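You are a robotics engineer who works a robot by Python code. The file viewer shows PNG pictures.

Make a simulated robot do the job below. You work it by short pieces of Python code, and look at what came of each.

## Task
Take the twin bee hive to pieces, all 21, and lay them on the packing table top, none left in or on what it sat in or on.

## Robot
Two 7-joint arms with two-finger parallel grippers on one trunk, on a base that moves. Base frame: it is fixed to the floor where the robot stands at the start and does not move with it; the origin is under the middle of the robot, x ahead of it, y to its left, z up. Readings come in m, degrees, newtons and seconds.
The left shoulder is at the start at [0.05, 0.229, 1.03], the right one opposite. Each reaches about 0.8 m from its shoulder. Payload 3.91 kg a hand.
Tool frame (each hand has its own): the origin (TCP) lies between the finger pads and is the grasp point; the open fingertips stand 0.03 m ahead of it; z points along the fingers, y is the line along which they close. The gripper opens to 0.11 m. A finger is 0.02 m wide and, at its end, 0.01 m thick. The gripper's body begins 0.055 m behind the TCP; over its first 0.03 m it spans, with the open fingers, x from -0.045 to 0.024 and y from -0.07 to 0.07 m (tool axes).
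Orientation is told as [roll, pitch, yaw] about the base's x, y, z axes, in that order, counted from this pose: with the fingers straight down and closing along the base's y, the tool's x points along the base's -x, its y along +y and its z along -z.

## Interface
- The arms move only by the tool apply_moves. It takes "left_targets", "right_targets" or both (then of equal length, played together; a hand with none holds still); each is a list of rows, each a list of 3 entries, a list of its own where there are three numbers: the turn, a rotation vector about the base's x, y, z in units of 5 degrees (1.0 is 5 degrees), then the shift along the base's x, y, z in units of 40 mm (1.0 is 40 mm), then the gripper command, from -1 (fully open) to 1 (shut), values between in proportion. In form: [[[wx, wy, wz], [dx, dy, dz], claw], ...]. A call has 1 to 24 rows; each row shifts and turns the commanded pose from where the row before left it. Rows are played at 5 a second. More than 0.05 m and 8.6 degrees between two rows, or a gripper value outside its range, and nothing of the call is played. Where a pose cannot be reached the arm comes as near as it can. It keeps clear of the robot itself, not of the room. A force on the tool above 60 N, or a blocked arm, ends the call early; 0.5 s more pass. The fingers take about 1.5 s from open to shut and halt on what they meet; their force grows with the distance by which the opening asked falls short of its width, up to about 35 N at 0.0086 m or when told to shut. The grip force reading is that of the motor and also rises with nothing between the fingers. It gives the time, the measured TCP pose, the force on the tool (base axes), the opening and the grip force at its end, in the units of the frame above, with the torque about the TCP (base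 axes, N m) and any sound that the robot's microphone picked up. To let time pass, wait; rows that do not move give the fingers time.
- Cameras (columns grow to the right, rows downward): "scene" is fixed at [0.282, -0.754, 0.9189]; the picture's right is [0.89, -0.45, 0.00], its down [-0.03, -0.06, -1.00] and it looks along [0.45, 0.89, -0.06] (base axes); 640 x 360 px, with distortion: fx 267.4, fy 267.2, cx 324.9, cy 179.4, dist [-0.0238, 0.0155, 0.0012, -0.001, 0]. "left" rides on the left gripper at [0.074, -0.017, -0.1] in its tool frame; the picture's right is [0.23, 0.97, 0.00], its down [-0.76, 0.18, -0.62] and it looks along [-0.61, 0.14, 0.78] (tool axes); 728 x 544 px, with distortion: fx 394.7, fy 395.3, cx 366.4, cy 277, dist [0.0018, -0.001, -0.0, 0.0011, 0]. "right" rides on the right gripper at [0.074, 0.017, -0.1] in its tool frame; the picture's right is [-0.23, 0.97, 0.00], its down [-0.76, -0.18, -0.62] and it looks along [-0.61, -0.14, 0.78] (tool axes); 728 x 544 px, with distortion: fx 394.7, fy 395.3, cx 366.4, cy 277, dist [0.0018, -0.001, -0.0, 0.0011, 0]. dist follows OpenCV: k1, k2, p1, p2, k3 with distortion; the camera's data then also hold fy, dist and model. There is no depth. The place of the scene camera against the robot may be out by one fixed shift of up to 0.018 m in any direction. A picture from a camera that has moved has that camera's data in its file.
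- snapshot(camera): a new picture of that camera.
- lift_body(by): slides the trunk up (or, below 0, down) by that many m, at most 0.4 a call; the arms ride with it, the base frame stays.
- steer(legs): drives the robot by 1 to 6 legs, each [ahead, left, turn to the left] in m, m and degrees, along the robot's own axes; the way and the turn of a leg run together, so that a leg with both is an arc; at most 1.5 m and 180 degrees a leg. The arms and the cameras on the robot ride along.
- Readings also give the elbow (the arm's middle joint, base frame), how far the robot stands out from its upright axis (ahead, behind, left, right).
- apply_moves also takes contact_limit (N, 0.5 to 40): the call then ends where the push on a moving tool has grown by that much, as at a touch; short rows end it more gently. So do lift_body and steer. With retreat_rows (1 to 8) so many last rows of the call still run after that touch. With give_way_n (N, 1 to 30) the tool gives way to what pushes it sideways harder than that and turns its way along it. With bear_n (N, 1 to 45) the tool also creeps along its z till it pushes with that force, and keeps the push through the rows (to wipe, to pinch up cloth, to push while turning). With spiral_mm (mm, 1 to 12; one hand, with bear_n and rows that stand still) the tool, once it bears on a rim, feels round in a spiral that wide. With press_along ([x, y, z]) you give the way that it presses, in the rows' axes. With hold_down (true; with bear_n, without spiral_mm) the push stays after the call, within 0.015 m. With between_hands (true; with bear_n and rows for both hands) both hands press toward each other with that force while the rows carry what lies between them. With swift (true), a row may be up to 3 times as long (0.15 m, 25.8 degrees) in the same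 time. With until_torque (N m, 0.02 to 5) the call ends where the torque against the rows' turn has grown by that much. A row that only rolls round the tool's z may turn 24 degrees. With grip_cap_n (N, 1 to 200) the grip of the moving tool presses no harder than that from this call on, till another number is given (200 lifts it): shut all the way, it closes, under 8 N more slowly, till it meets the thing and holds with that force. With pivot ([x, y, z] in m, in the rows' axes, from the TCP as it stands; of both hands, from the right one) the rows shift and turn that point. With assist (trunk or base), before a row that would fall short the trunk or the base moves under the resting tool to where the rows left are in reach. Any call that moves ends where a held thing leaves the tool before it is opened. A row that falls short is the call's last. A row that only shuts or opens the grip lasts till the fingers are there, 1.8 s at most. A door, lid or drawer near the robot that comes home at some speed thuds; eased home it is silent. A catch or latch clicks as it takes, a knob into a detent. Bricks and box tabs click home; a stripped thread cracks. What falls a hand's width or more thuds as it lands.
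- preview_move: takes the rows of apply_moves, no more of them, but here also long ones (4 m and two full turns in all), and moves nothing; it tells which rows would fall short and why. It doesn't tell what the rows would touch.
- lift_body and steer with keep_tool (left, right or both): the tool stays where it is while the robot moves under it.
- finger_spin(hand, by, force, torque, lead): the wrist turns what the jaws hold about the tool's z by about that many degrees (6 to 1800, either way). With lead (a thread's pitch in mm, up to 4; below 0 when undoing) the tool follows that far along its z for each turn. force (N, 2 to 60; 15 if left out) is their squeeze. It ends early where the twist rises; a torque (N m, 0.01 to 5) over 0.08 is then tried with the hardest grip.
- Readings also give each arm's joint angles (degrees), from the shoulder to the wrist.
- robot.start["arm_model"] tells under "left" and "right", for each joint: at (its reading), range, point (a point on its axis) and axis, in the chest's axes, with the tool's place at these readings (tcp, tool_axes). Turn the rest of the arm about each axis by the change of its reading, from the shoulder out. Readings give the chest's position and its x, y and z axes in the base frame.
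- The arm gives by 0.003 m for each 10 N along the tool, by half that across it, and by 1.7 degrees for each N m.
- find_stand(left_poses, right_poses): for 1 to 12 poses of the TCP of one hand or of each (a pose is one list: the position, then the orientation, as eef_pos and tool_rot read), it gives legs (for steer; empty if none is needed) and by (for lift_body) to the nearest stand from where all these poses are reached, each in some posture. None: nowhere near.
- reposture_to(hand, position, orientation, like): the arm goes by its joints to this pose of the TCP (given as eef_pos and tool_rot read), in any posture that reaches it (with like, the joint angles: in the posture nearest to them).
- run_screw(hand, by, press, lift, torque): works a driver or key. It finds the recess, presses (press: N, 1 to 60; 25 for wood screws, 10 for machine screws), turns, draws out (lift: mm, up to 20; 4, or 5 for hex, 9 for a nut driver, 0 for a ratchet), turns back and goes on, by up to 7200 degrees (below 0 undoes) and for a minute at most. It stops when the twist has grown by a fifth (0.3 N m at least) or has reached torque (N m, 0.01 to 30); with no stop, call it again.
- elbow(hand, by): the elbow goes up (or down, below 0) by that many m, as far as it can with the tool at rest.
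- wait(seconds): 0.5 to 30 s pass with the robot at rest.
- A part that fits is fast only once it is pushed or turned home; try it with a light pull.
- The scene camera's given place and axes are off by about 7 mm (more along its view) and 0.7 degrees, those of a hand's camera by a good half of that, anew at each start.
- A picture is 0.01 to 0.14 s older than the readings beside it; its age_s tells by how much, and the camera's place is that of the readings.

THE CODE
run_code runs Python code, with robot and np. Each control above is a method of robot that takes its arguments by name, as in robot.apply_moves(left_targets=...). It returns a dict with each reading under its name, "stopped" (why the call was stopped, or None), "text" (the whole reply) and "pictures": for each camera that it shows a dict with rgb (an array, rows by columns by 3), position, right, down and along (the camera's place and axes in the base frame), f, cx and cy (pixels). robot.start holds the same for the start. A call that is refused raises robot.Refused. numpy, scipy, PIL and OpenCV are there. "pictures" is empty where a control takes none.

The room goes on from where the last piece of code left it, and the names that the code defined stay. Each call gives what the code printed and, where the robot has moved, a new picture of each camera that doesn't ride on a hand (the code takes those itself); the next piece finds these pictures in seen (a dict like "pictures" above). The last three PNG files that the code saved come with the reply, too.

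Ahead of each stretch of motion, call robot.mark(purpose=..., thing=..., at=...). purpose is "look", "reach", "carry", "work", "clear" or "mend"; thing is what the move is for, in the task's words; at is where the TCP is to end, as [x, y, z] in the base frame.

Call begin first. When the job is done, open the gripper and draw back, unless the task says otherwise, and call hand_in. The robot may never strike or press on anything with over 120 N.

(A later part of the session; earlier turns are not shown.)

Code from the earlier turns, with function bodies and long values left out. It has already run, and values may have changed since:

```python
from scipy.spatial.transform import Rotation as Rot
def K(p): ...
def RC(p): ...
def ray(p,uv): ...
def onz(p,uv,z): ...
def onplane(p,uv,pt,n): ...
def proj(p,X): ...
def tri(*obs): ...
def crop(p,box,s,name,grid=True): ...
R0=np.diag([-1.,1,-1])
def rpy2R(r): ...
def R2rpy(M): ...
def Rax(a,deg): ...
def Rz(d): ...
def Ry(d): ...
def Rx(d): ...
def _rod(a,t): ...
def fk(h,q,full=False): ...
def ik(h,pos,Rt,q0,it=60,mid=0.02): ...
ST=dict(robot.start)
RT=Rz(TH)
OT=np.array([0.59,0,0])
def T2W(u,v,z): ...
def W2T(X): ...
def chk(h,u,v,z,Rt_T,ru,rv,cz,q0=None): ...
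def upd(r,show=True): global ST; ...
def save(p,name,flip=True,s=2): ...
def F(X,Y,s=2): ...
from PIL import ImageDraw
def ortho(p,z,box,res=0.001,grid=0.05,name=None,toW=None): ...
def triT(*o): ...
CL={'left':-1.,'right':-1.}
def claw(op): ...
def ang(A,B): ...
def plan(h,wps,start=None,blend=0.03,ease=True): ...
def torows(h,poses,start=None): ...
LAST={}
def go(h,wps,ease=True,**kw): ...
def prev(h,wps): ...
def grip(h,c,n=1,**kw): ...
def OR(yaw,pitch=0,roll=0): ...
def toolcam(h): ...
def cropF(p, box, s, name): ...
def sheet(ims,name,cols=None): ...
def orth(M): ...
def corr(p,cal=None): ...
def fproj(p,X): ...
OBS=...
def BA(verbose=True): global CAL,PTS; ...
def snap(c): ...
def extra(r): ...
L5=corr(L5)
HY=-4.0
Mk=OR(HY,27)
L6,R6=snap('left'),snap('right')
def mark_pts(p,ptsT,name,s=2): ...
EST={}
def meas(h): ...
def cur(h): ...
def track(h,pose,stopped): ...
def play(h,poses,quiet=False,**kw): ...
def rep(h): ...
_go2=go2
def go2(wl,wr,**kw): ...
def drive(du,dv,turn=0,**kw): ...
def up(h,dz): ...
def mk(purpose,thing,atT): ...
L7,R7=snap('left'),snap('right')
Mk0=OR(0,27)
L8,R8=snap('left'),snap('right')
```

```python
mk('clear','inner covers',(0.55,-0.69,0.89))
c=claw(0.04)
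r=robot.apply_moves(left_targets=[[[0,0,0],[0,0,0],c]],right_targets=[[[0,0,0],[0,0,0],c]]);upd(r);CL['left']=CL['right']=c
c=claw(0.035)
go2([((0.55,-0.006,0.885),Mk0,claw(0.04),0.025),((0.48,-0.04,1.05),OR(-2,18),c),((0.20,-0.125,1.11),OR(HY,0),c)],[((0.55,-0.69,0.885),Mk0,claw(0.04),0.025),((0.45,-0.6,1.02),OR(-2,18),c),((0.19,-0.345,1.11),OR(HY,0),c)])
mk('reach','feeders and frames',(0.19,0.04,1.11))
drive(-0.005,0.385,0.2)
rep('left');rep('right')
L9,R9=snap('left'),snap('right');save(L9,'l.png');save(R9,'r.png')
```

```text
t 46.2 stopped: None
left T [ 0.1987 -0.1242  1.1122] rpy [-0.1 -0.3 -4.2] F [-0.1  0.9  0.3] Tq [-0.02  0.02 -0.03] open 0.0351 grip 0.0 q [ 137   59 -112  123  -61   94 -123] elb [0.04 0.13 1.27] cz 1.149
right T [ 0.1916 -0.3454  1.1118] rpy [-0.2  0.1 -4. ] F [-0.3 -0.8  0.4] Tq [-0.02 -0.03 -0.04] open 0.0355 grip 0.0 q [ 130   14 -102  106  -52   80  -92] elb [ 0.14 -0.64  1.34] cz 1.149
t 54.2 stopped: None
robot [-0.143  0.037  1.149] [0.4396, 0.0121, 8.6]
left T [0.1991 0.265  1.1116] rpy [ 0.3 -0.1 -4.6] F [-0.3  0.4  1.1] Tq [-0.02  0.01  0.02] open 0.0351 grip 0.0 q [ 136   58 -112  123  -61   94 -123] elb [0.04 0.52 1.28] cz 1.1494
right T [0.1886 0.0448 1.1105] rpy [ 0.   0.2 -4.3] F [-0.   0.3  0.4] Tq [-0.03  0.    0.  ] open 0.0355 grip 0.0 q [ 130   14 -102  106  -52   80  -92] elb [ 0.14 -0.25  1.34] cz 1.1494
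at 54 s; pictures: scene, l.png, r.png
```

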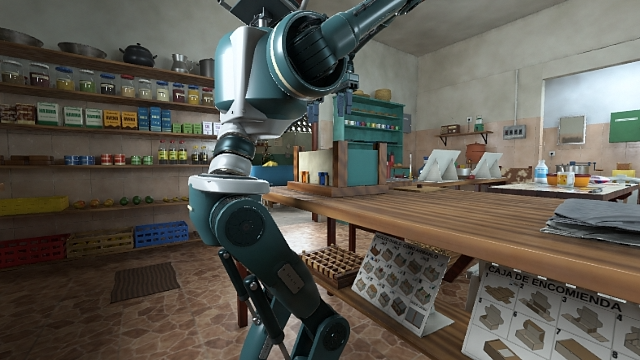

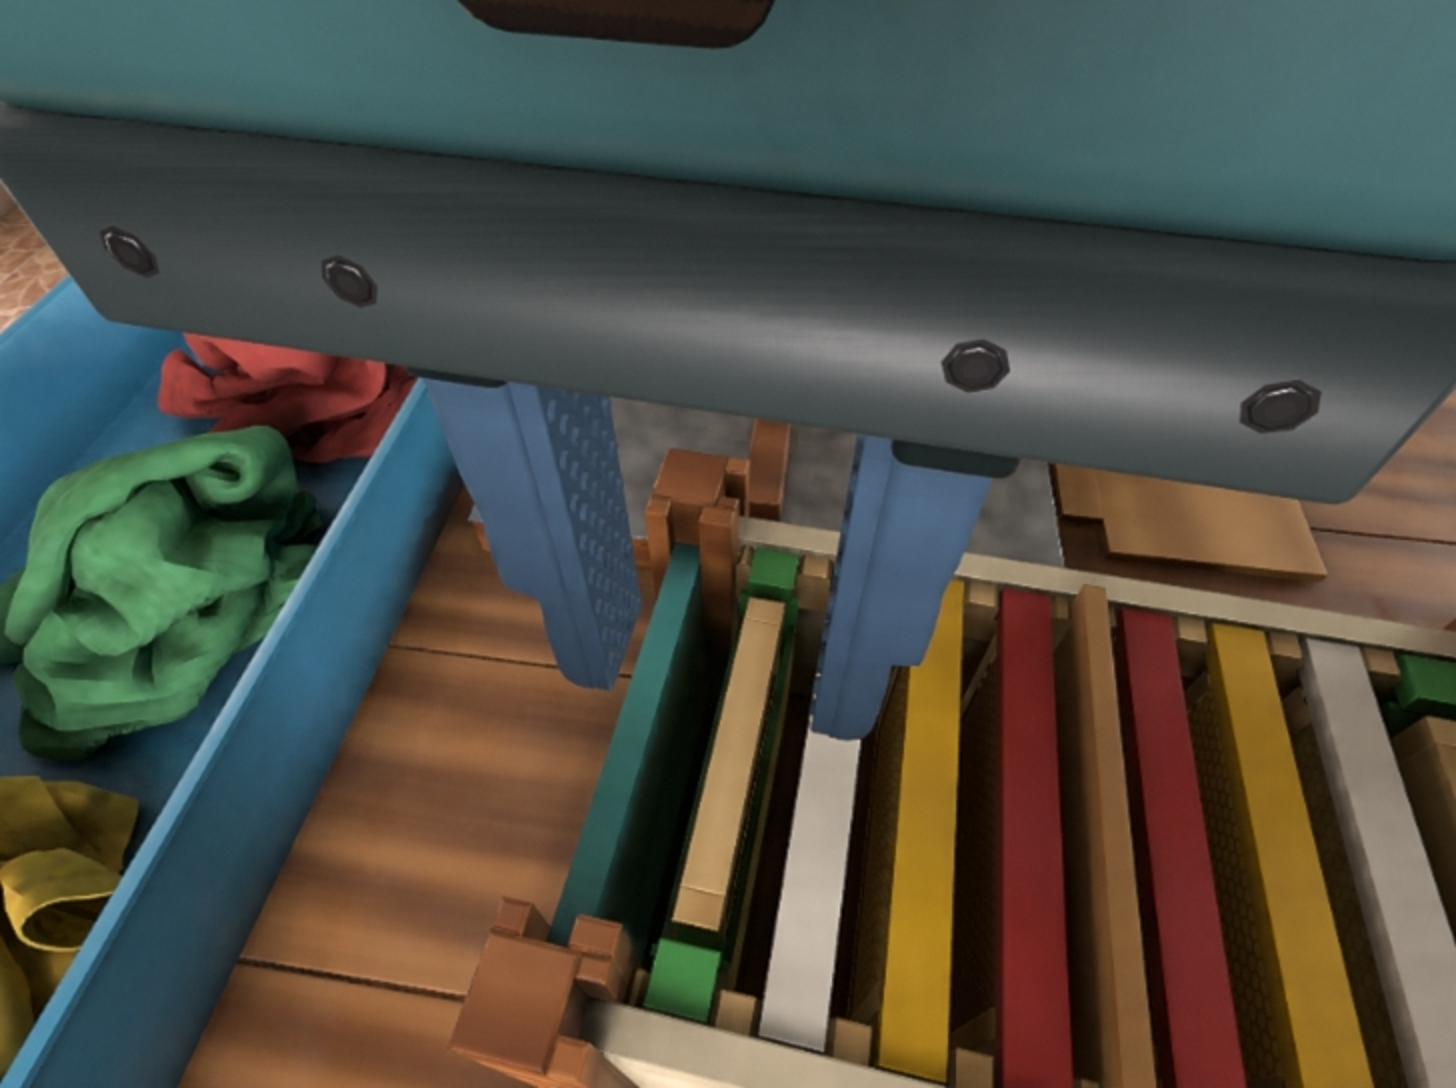

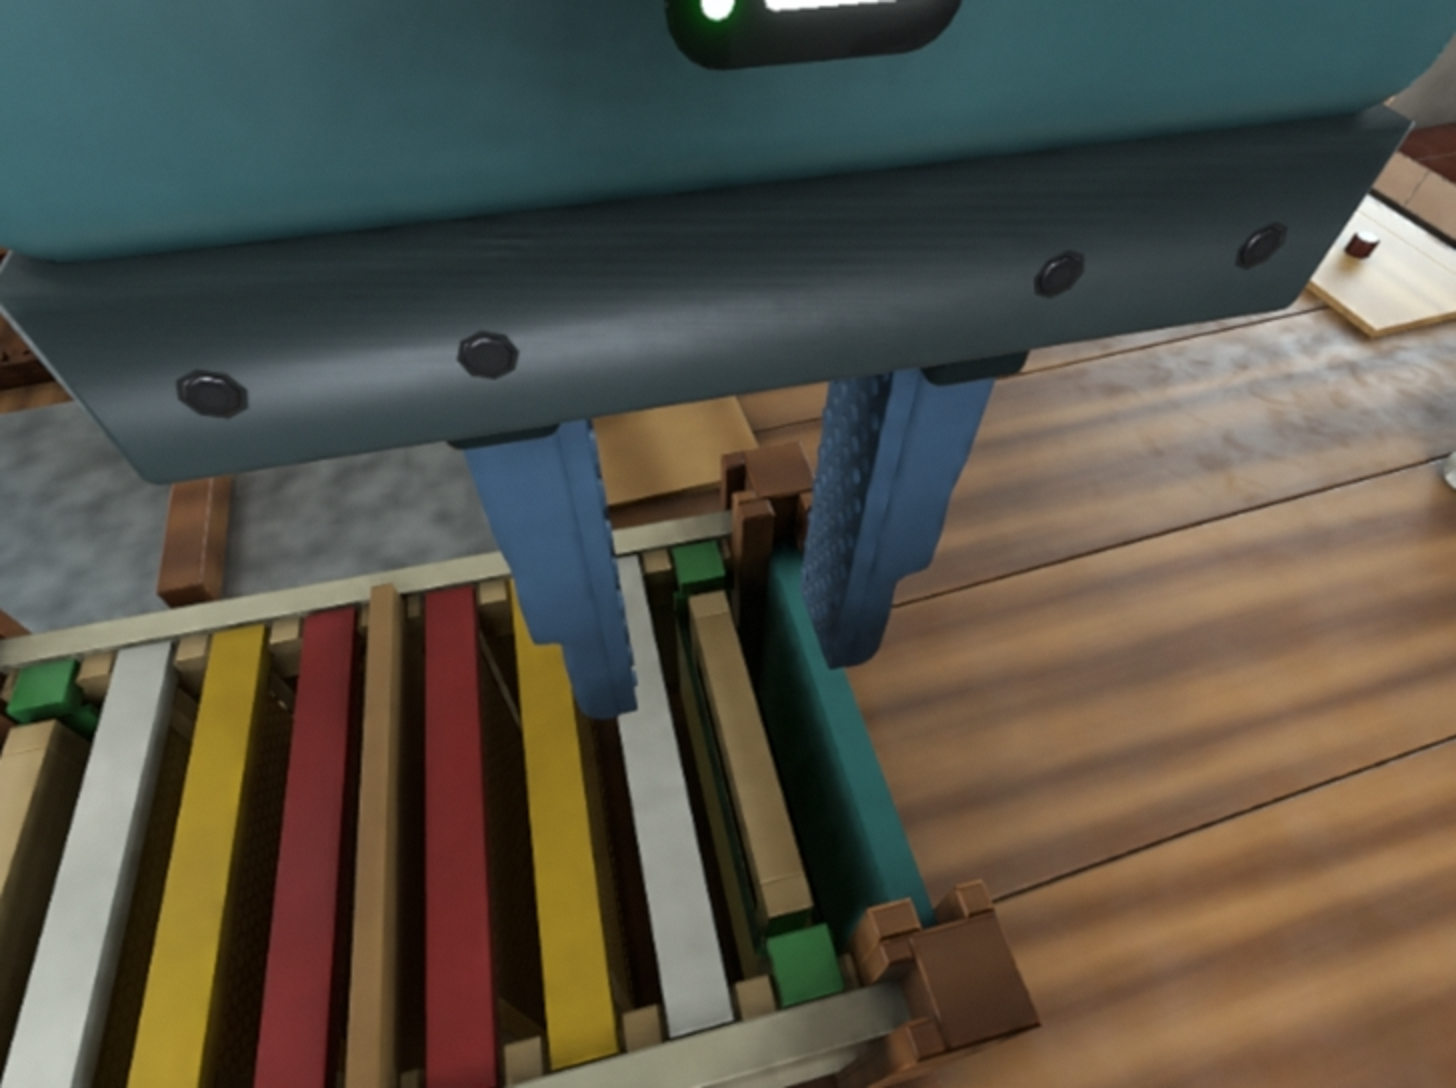

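```python
sheet([cropF(L9,(940,560,1456,760),3,None),cropF(R9,(280,520,796,720),3,None)],'a.png',1)
sheet([cropF(L9,(630,500,1146,700),3,None),cropF(R9,(0,570,516,770),3,None)],'b.png',1)
sheet([cropF(L9,(620,860,1136,1088),3,None),cropF(R9,(400,860,916,1088),3,None)],'c.png',1)
```

```text
at 54 s; pictures: a.png, b.png, c.png
```

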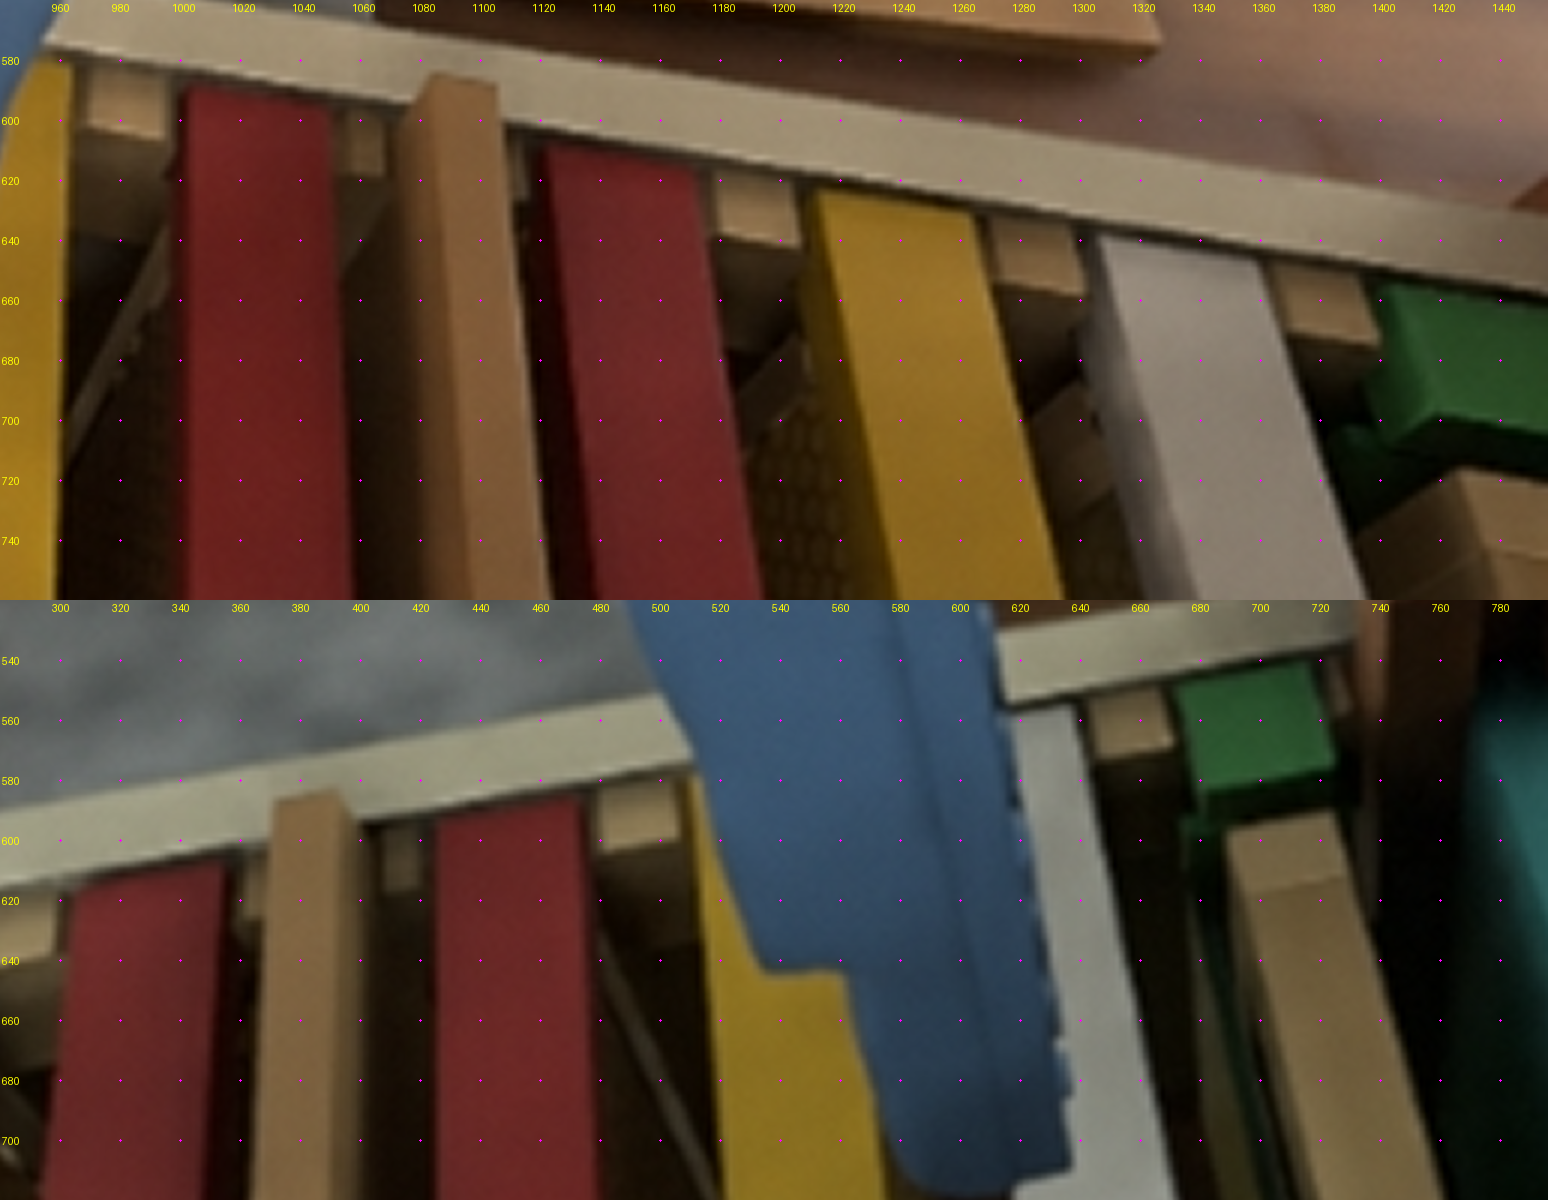

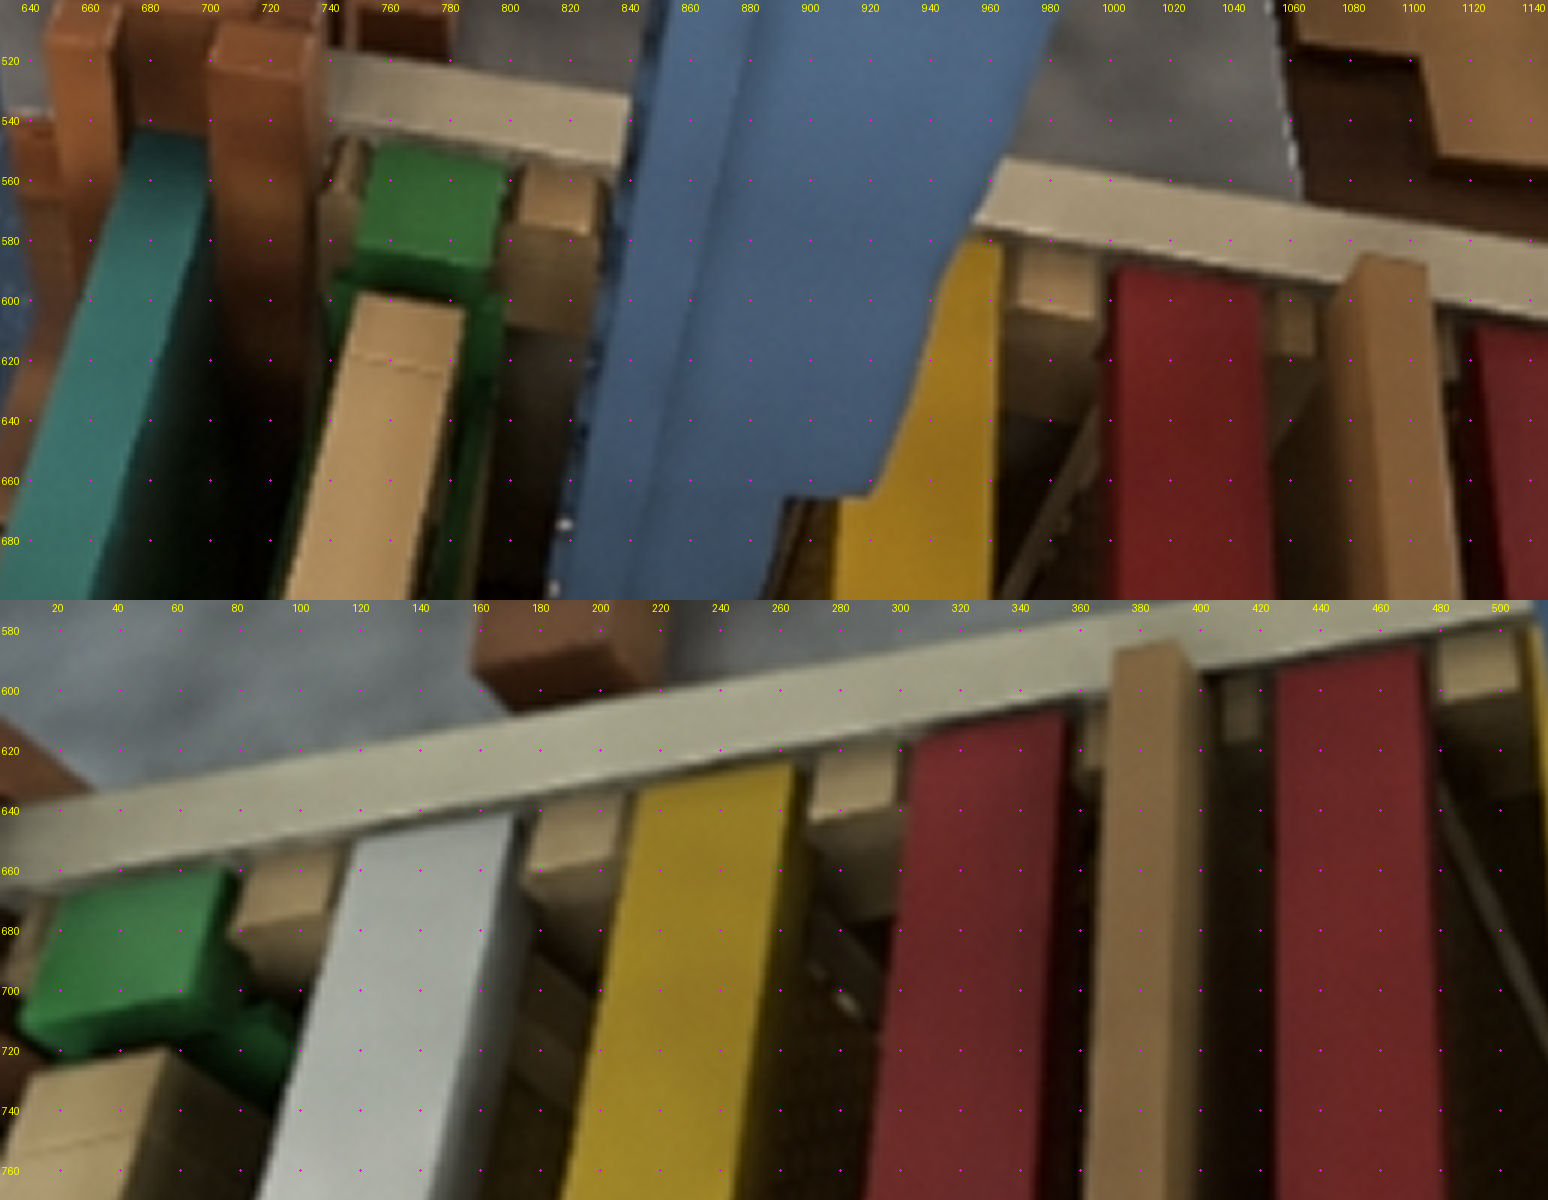

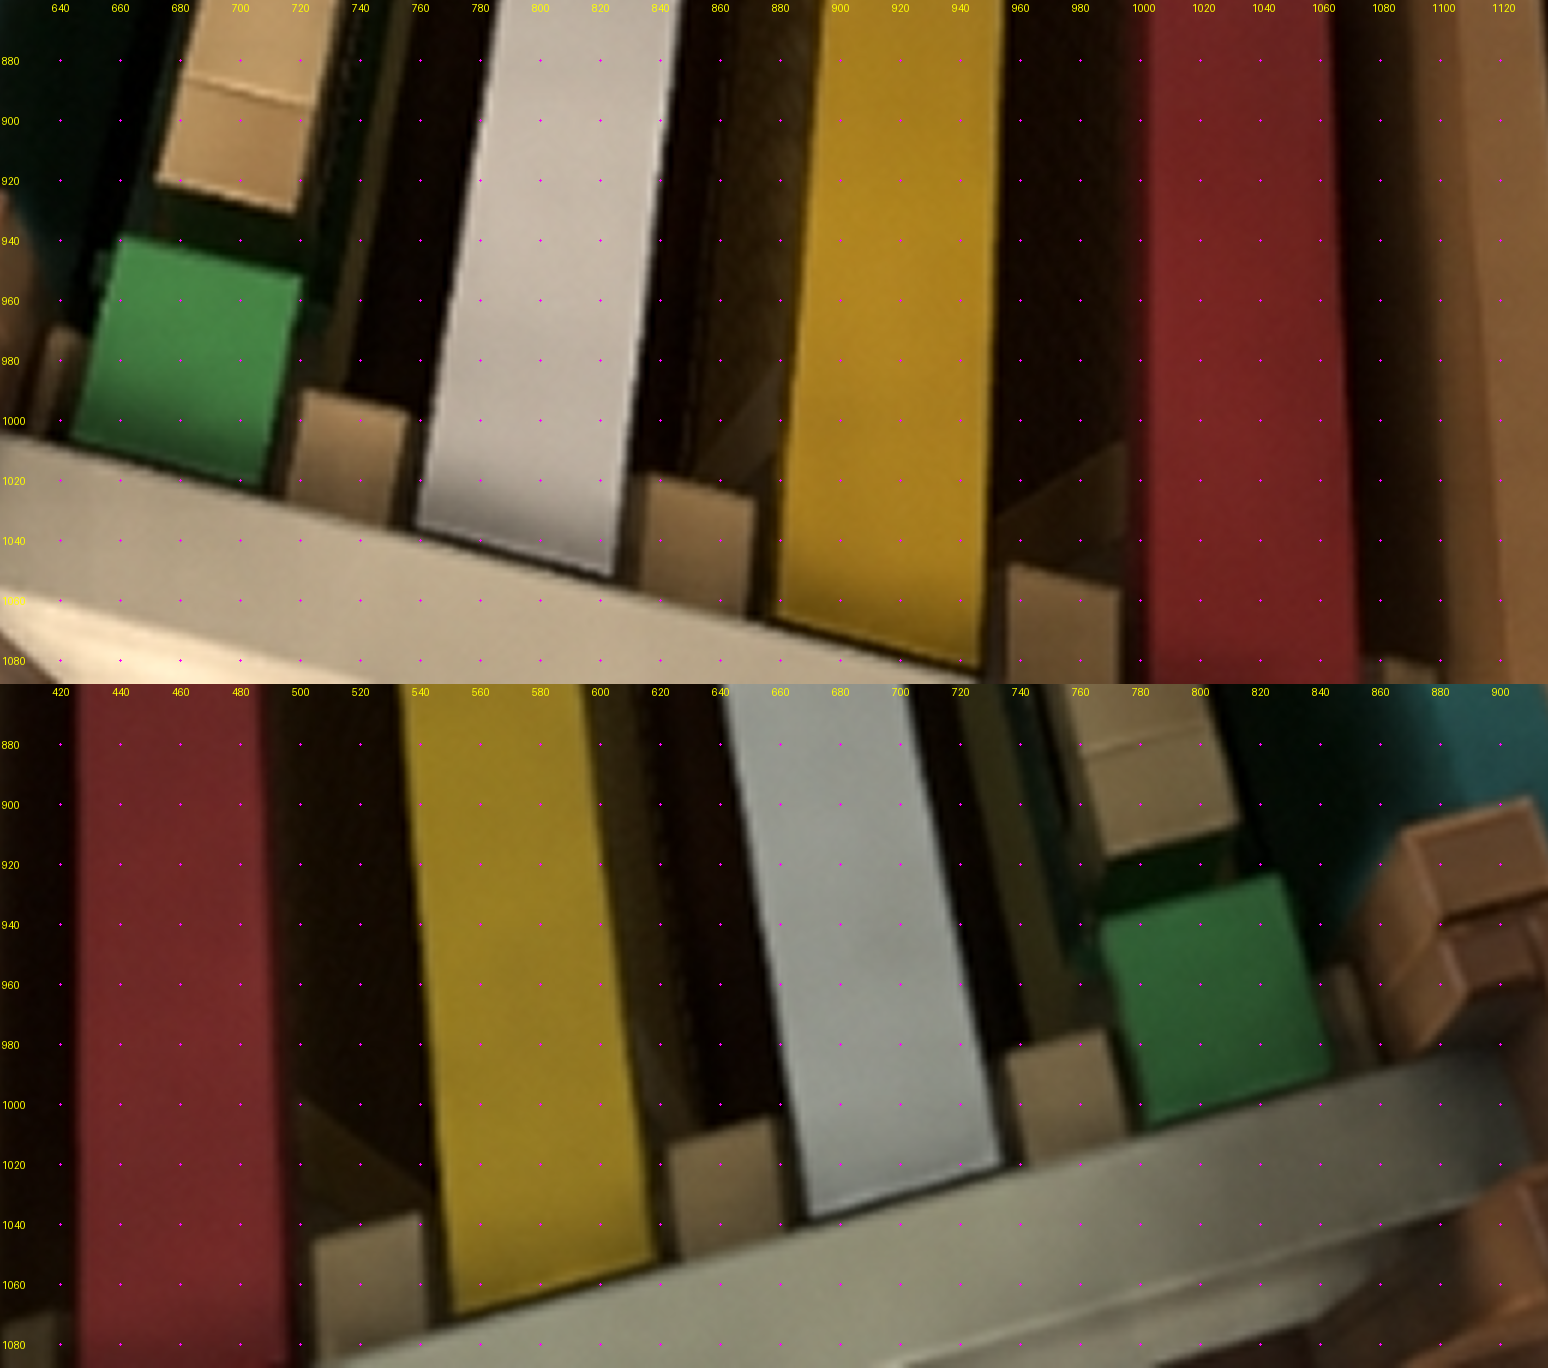

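```python
OBS.update({
'redL_l':[(L9,F(1002.5,588.5)),(R9,F(305,616))],'redL_r':[(L9,F(1049,595)),(R9,F(354.5,607))],
'div_l':[(L9,F(1084,584)),(R9,F(371,586.5))],'div_r':[(L9,F(1105.5,588)),(R9,F(392,583))],
'redR_l':[(L9,F(1121.5,608.5)),(R9,F(425.5,593.5))],'redR_r':[(L9,F(1171.5,616.5)),(R9,F(473,586))],
'grL_r':[(L9,F(798,554.5)),(R9,F(75.5,658.5))],'grL_nr':[(L9,F(793,591)),(R9,F(64,701))],'grL_nl':[(L9,F(749,584)),(R9,F(6,711.5))],
'ladL_l':[(L9,F(749.5,597)),(R9,F(10,727.5))],'ladL_r':[(L9,F(785,603)),(R9,F(56.5,718.5))],
'whR_r':[(L9,F(1358.5,647.5)),(R9,F(638,554))],'grR_l':[(L9,F(1399,654)),(R9,F(671.5,547))],'ladR_l':[(L9,F(1425,715.5)),(R9,F(688.5,596))],
'knL':[(L5,F(713,775)),(L6,F(717,647))],'knR':[(L5,F(1229,887)),(R6,F(518,1016))]})
s=BA(False); L9,R9=corr(L9),corr(R9)
HC=np.array([0.2335,0.145,0]); RH=Rz(HY)
def H2T(a,b,z): return HC+RH@np.array([a,b,z],float)
def T2H(X): return (np.array(X)-HC)@RH
for n in PTS: print(n,T2H(PTS[n]).round(4))
def H2W(A): return (A@RH.T+HC)@RT.T+OT
def Hz(p,XY,z): return T2H(W2T(onz(p,F(*XY),z))).round(4)
zb=float(np.mean([PTS[n][2] for n in ('redL_l','redL_r','redR_l','redR_r')]));print(zb)
def bright(p,g=0.6):
    q=dict(p); q['rgb']=(255*(p['rgb']/255.)**g).astype(np.uint8); return q
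ortho(bright(L9),zb,(-0.13,0.12,-0.02,0.2),res=0.00025,grid=0.01,name='l.png',toW=H2W);ortho(bright(R9),zb,(-0.13,0.12,-0.2,0.02),res=0.00025,grid=0.01,name='r.png',toW=H2W)
```

```text
cost 17.704091861794687 260 max 1.6592564425227856
{'left': (array([-0.0006,  0.0018,  0.002 ]), array([ 0.28, -0.01, -0.57])), 'right': (array([ 0.0003, -0.0001, -0.0039]), array([-0.05, -0.08,  0.08]))} [ 0.0099  0.03    0.0235 -0.0629  0.0247  0.0451]
FL [0.1166 0.1821 0.9934]
FR [ 0.1144 -0.1812  0.9949]
BL [0.0983 0.0113 1.017 ]
BR [ 0.0983 -0.0104  1.0177]
o1 [-0.105   0.0491  0.8804]
o2 [-0.1072  0.0961  0.8824]
o3 [-0.1196  0.0654  0.8803]
o4 [-0.1086  0.0426  0.8717]
postFR_o [ 0.1041 -0.1698  0.9859]
postFR_a [ 0.0694 -0.1379  0.9856]
cov_a [ 0.0684 -0.1366  0.9675]
cov_b [ 0.0682 -0.1619  0.9674]
redL_l [0.0836 0.0319 0.9569]
redL_r [0.0844 0.014  0.9561]
div_l [0.0845 0.0044 0.9666]
div_r [ 0.0842 -0.0034  0.9667]
redR_l [ 0.0839 -0.0129  0.9564]
redR_r [ 0.0837 -0.0312  0.9564]
grL_r [0.0843 0.113  0.9561]
grL_nr [0.0662 0.1122 0.9564]
grL_nl [0.0652 0.1296 0.9578]
ladL_l [0.0603 0.1285 0.9555]
ladL_r [0.0609 0.1145 0.9545]
whR_r [ 0.0844 -0.0975  0.9558]
grR_l [ 0.0848 -0.1116  0.9555]
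ladR_l [ 0.0605 -0.1136  0.9544]
knL [4.000e-04 7.940e-02 9.831e-01]
knR [-8.00e-04 -7.88e-02  9.84e-01]
0.9564521651419969
at 54 s; pictures: l.png, r.png
```

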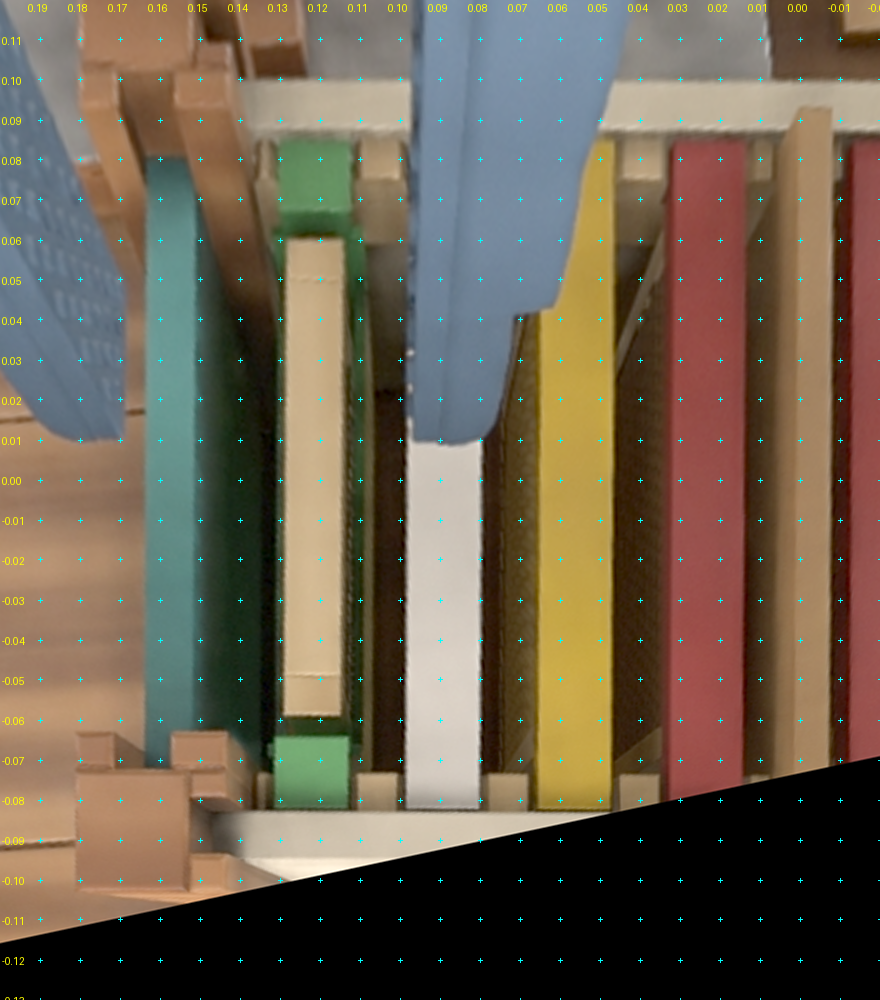

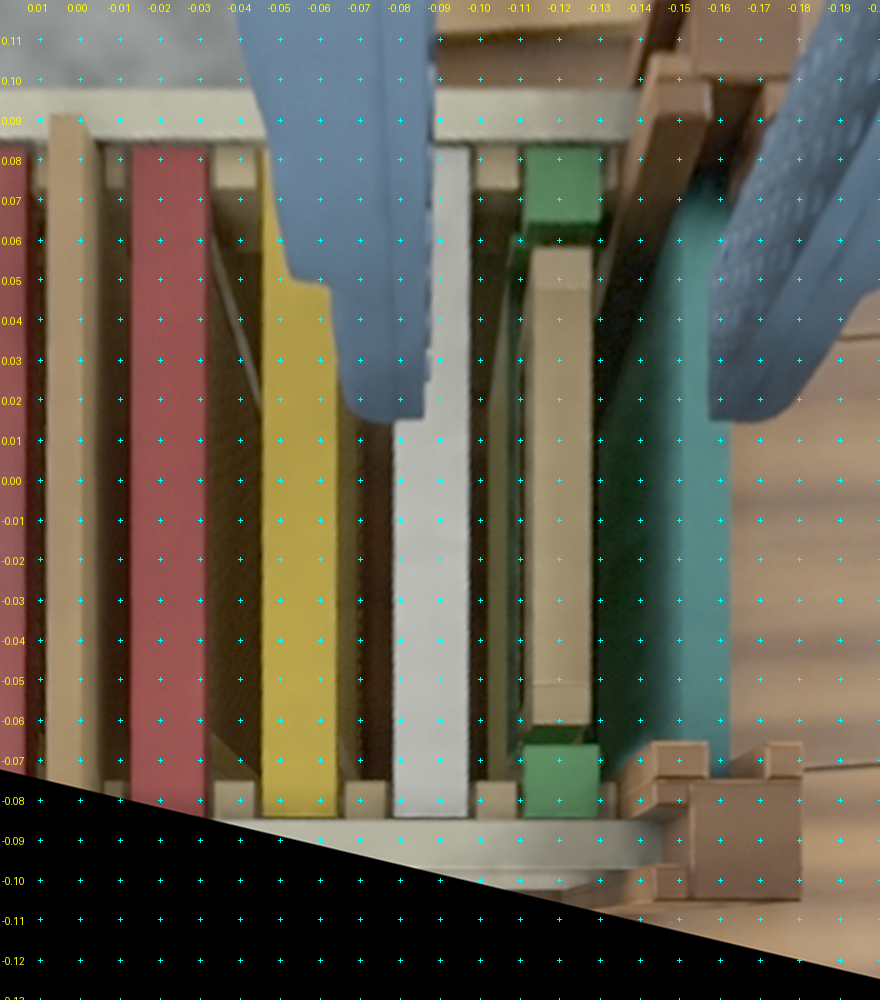

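```python
def snapavg(c,n=6):
    ps=[snap(c) for i in range(n)]; q=dict(ps[0]); q['rgb']=np.mean([p['rgb'] for p in ps],0).round().astype(np.uint8); return q
La,Ra=snapavg('left'),snapavg('right')
sheet([cropF(bright(La,0.45),(700,530,860,720),4,None),cropF(bright(Ra,0.45),(0,640,160,830),4,None),cropF(bright(La,0.45),(1296,630,1456,820),4,None),cropF(bright(Ra,0.45),(640,520,800,710),4,None)],'a.png',2)
tc=corr(toolcam('left'))
for XY in [(812,735),(868,738),(891,665),(920,664),(990,478)]: print(XY,onplane(tc,F(*XY),[0.01,0,0],[1,0,0]).round(4))
for XY in [(613,689),(560,672),(540,598),(503,585),(425,380)]: print(XY,onplane(tc,F(*XY),[0.01,0,0],[1,0,0]).round(4))
sheet([cropF(bright(La,0.45),(620,760,820,1030),3.5,None),cropF(bright(Ra,0.45),(680,760,880,1030),3.5,None)],'b.png',2)
```

```text
(812, 735) [ 0.01   -0.0186  0.0306]
(868, 738) [ 0.01   -0.0279  0.0274]
(891, 665) [ 0.01   -0.0279  0.0024]
(920, 664) [ 0.01   -0.0317  0.0007]
(990, 478) [ 0.01   -0.0317 -0.0385]
(613, 689) [0.01   0.0177 0.0285]
(560, 672) [0.01   0.0274 0.026 ]
(540, 598) [0.01   0.0265 0.0022]
(503, 585) [0.01   0.0322 0.0005]
(425, 380) [ 0.01    0.032  -0.0403]
at 54 s; pictures: a.png, b.png
```

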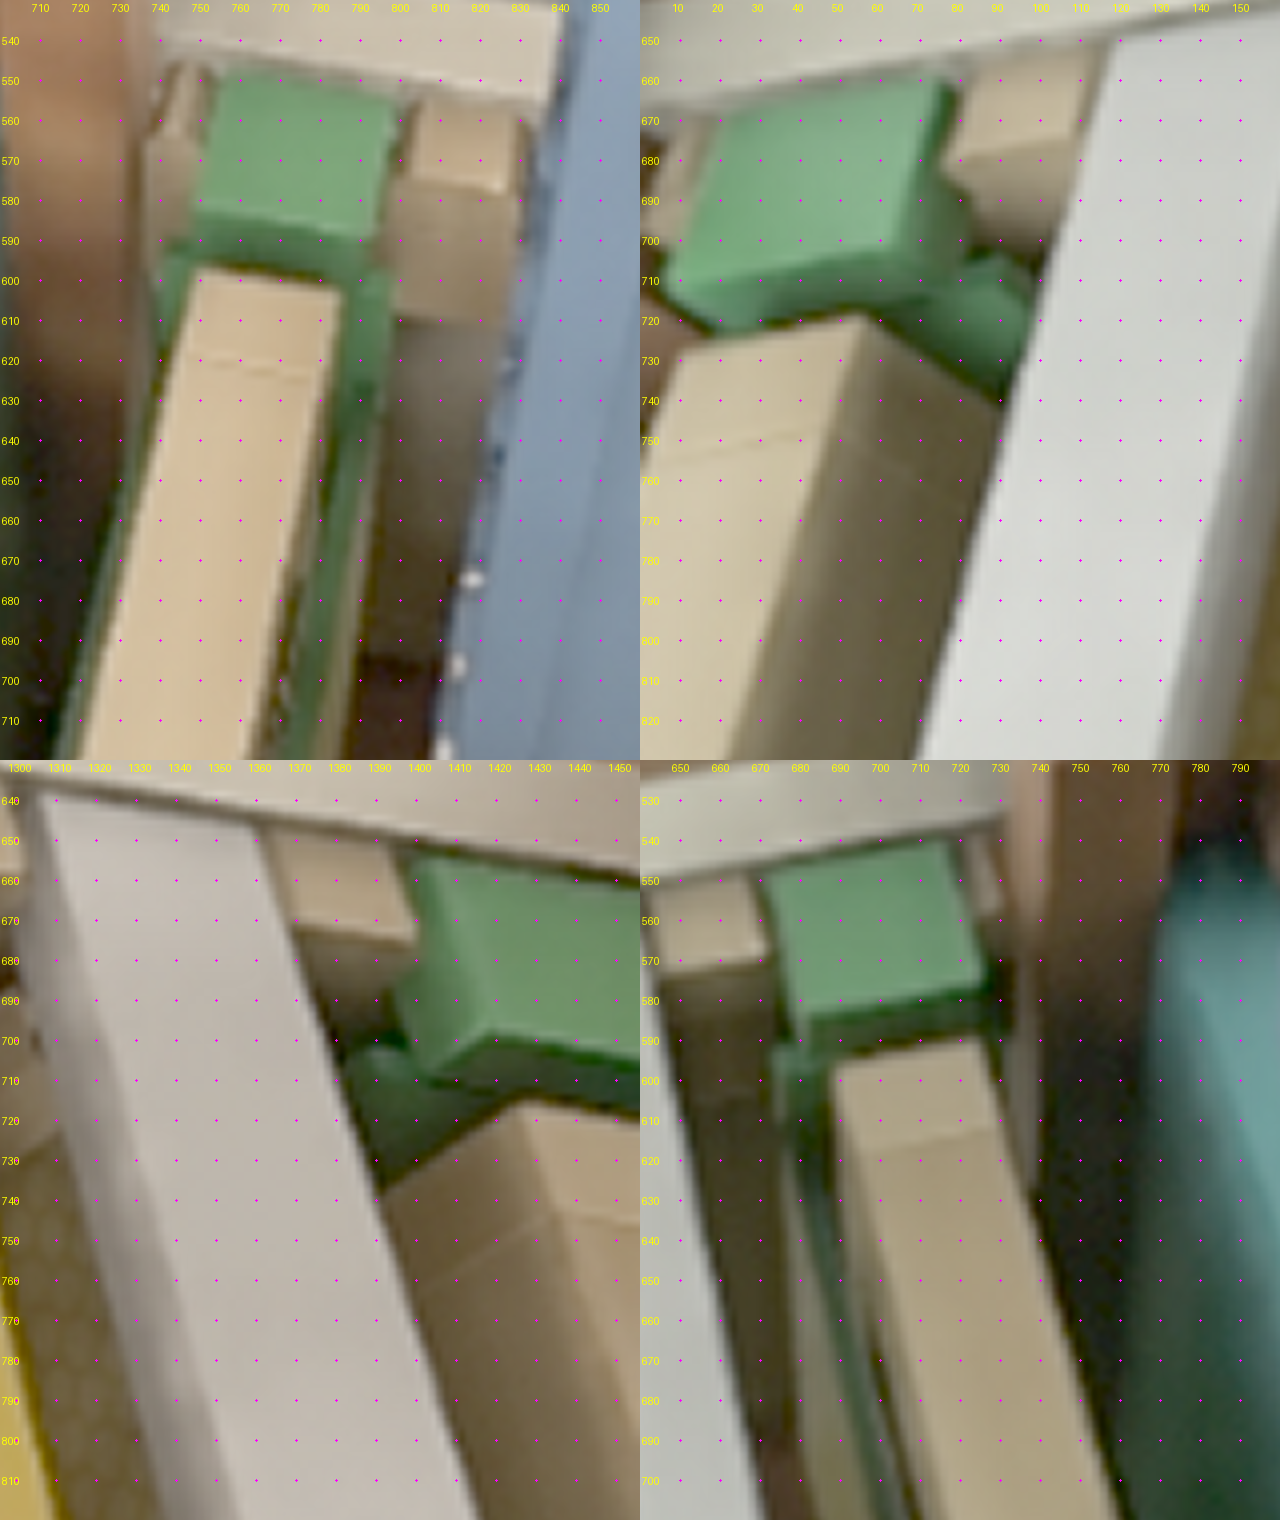

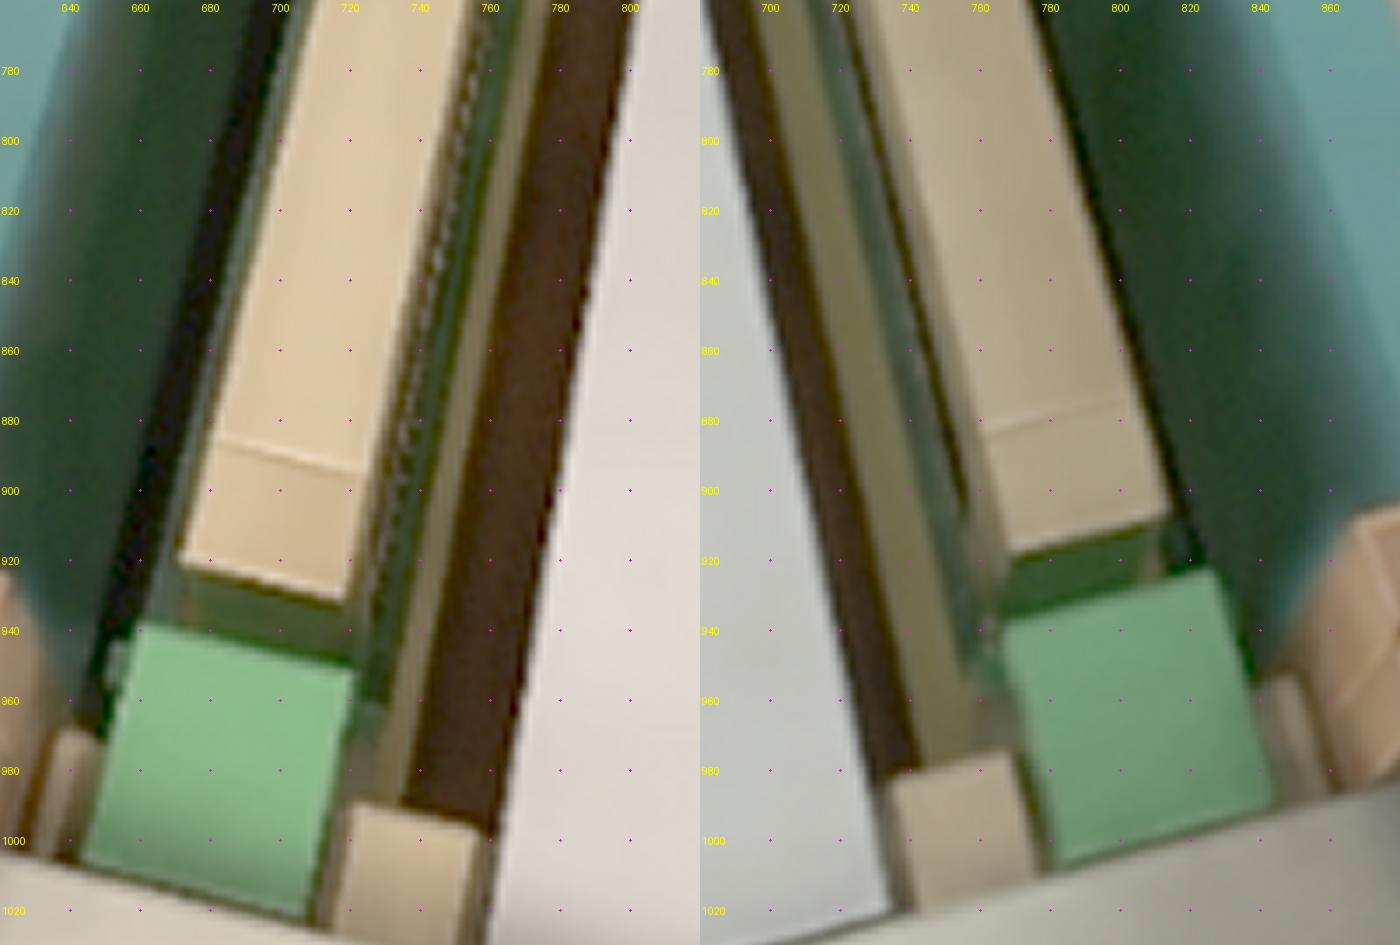

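```python
print([T2H(W2T(onplane(La,F(*XY),T2W(*H2T(0.0645,0,0)),RT@RH[:,0]))).round(4) for XY in [(797,600),(795,628)]])
ZT=0.802
def LAY(th,side=1,yaw=0): return Rz(yaw)@Ry(-(90-th))@Rz(-90*side)@R0   # side=1: camera on the left (+v)
def sim(h,poses,q=None,chest=None,show=3):
    q=np.array(ST[h+'_joint angles']) if q is None else q
    ch=W2T(ST['chest position']) if chest is None else np.array(chest); Mc=RT.T@np.array(ST['chest axes']).T if chest is None else np.eye(3)
    for i,(p,M,c) in enumerate(poses):
        q1,e1,e2=ik(h,Mc.T@(p-ch),Mc.T@M,q,it=14,mid=0.004)
        if i%show==0 or i==len(poses)-1 or e1>0.002: print(i,p.round(3),q1.round(0),'dq',np.abs(q1-q).max().round(0),round(e1,4),'elb',(Mc@fk(h,q1,True)[2][3]+ch).round(2))
        q=q1
    return q
MG=OR(HY,0)
g=H2T(0,-0.1205,0.969)
for side in (1,-1):
    wps=[(g,MG),(g+[0,0,0.13],MG),((0.33,-0.15,1.09),Rot.from_matrix([MG,LAY(23,side)]).mean().as_matrix()),((0.54,-0.16,0.93),LAY(23,side)),((0.555,-0.16,0.858),LAY(23,side))]
    print('side',side); prev('right',wps); sim('right',plan('right',wps))
g2=H2T(0,0.1215,0.969)
prev('right',[(g2+[0,0,0.13],MG),(g2,MG)])
```

```text
[array([0.0645, 0.1101, 0.9538]), array([0.0645, 0.1096, 0.9334])]
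side 1
right hand would fall short: row 4, 5 (row 4: joint 5 at its end (1 is at the shoulder); short by 0.027 m and 6.0 degrees; another posture of the arm reaches the last pose; with assist the robot looks for a place from which the rows are in reach)
0 [0.192 0.043 1.097] [ 128.   14. -103.  107.  -54.   78.  -92.] dq 2.0 0.0 elb [ 0.15 -0.25  1.34]
3 [0.22  0.027 0.99 ] [ 118.   14. -113.  109.  -68.   68.  -91.] dq 4.0 0.0 elb [ 0.18 -0.25  1.29]
6 [0.226 0.024 1.074] [ 124.   16. -105.  105.  -59.   78.  -96.] dq 5.0 0.0 elb [ 0.16 -0.26  1.31]
9 [ 0.262 -0.036  1.096] [ 127.   32. -107.  112.  -68.   72.  -88.] dq 6.0 0.0 elb [ 0.12 -0.34  1.31]
12 [ 0.307 -0.112  1.092] [ 127.   49. -112.  119.  -84.   63.  -77.] dq 6.0 0.0 elb [ 0.08 -0.42  1.28]
15 [ 0.375 -0.152  1.055] [ 118.   54. -115.  117. -110.   51.  -55.] dq 11.0 0.0 elb [ 0.08 -0.44  1.23]
18 [ 0.466 -0.156  0.986] [  97.   46. -111.  103. -147.   45.  -20.] dq 12.0 0.0 elb [ 0.13 -0.41  1.17]
20 [ 0.526 -0.159  0.939] [  95.   34. -119.   87. -162.   43.    9.] dq 18.0 0.0038 elb [ 0.17 -0.35  1.16]
21 [ 0.544 -0.16   0.907] [ 103.   17. -145.   78. -162.   39.   38.] dq 29.0 0.007 elb [ 0.2  -0.28  1.2 ]
22 [ 0.552 -0.16   0.872] [  97.   15. -145.   71. -162.   38.   38.] dq 7.0 0.0091 elb [ 0.21 -0.26  1.17]
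23 [ 0.555 -0.16   0.858] [  95.   14. -145.   67. -162.   37.   39.] dq 3.0 0.0098 elb [ 0.21 -0.26  1.16]
side -1
right hand would fall short: row 4, 5 (row 4: joint 3, 5 at its end (1 is at the shoulder); short by 0.016 m and 4.0 degrees; another posture of the arm reaches the last pose; with assist the robot looks for a place from which the rows are in reach)
0 [0.192 0.043 1.097] [ 128.   14. -103.  106.  -54.   78.  -92.] dq 2.0 0.0 elb [ 0.15 -0.25  1.34]
3 [0.22  0.027 0.991] [ 118.   14. -113.  109.  -68.   68.  -91.] dq 4.0 0.0 elb [ 0.18 -0.25  1.29]
6 [0.225 0.024 1.072] [ 124.   16. -105.  105.  -60.   78.  -96.] dq 5.0 0.0 elb [ 0.16 -0.26  1.31]
9 [ 0.259 -0.031  1.096] [ 127.   21. -106.  106.  -68.   86. -111.] dq 6.0 0.0 elb [ 0.14 -0.29  1.32]
12 [ 0.301 -0.102  1.092] [ 128.   30. -111.  113.  -86.   86. -130.] dq 6.0 0.0 elb [ 0.13 -0.33  1.32]
15 [ 0.358 -0.151  1.069] [ 125.   37. -119.  116. -109.   78. -145.] dq 9.0 0.0 elb [ 0.12 -0.37  1.29]
18 [ 0.443 -0.155  1.004] [ 114.   33. -127.  107. -137.   63. -152.] dq 9.0 0.0 elb [ 0.15 -0.35  1.25]
21 [ 0.527 -0.159  0.937] [ 108.   21. -145.   86. -162.   43. -140.] dq 14.0 0.002 elb [ 0.19 -0.29  1.22]
22 [ 0.544 -0.16   0.906] [ 102.   17. -145.   78. -162.   39. -142.] dq 9.0 0.0069 elb [ 0.2  -0.28  1.2 ]
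23 [ 0.552 -0.16   0.872] [  97.   15. -145.   70. -162.   38. -142.] dq 7.0 0.0091 elb [ 0.21 -0.26  1.17]
24 [ 0.555 -0.16   0.858] [  95.   14. -145.   67. -162.   37. -141.] dq 3.0 0.0098 elb [ 0.21 -0.26  1.16]
right hand would fall short: row 1, 2 (row 1: the arm would meet the other arm; short by 0.071 m and 0.0 degrees; no clear posture reaches the last pose from here; it does with the base 0.0 m ahead and 0.1 to the left; it does with the tool turned by [10.0, 12.0, 0.0] degrees about the base axes; with assist the robot looks for a place from which the rows are in reach)
at 54 s; pictures: scene
```

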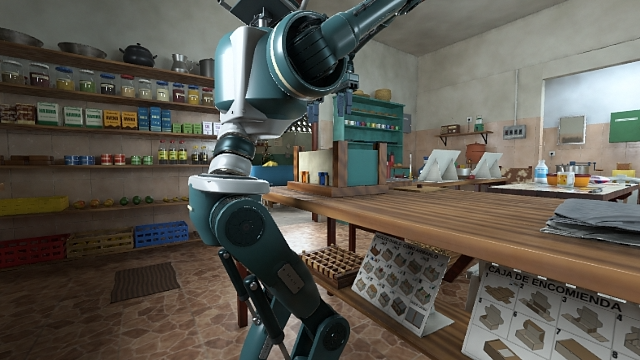

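```python
def toolview(h,p,ztop,name=None,op=None,half=0.06,res=0.00015,xr=(-0.07,0.06)):
    # plan view in the tool frame at the level ztop (tool pointing down); boxes: finger footprints
    pos,M=cur(h); d=(ztop-pos[2])/M[2,2]; q=corr(toolcam(h)); q['rgb']=p['rgb']
    n=M.T@np.array([0,0,1.])
    def toW(A):
        x=-A[:,0];y=A[:,1]; return np.stack([x,y,d-(n[0]*x+n[1]*y)/n[2]],1)
    im=ortho(bright(q,0.7),0,(xr[0],xr[1],-half,half),res=res,grid=0.01,toW=toW); dr=ImageDraw.Draw(im)
    op=op or ST[h+'_opening']
    for sg in (1,-1):
        ys=sorted([(half-sg*op/2)/res,(half-sg*(op/2+0.01))/res]); dr.rectangle([ys[0],(xr[1]-0.01)/res,ys[1],(xr[1]+0.01)/res],outline='red')
        for yy in ys: dr.line([yy,(xr[1]+0.01)/res,yy,im.height],fill=(255,120,0))
    if name: im.save(name)
    return im
g=H2T(0,-0.1207,0.969)
mk('reach','ladder of the right feeder',g)
go('right',[(g+[0,0,0.045],MG,claw(0.024),0.03)])
Rb=snap('right');toolview('right',Rb,0.955,'o.png');save(Rb,'r.png')
```

```text
right T [0.2247 0.0236 1.0123] rpy [-0.3 -0.1 -4. ] F [-0.1  0.3 -0.6] Tq [-0.02  0.    0.01] open 0.0239 grip 0.1 q [ 121   14 -112  108  -64   70  -94] elb [ 0.17 -0.26  1.3 ] cz 1.1494
at 56 s; pictures: scene, o.png, r.png
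```

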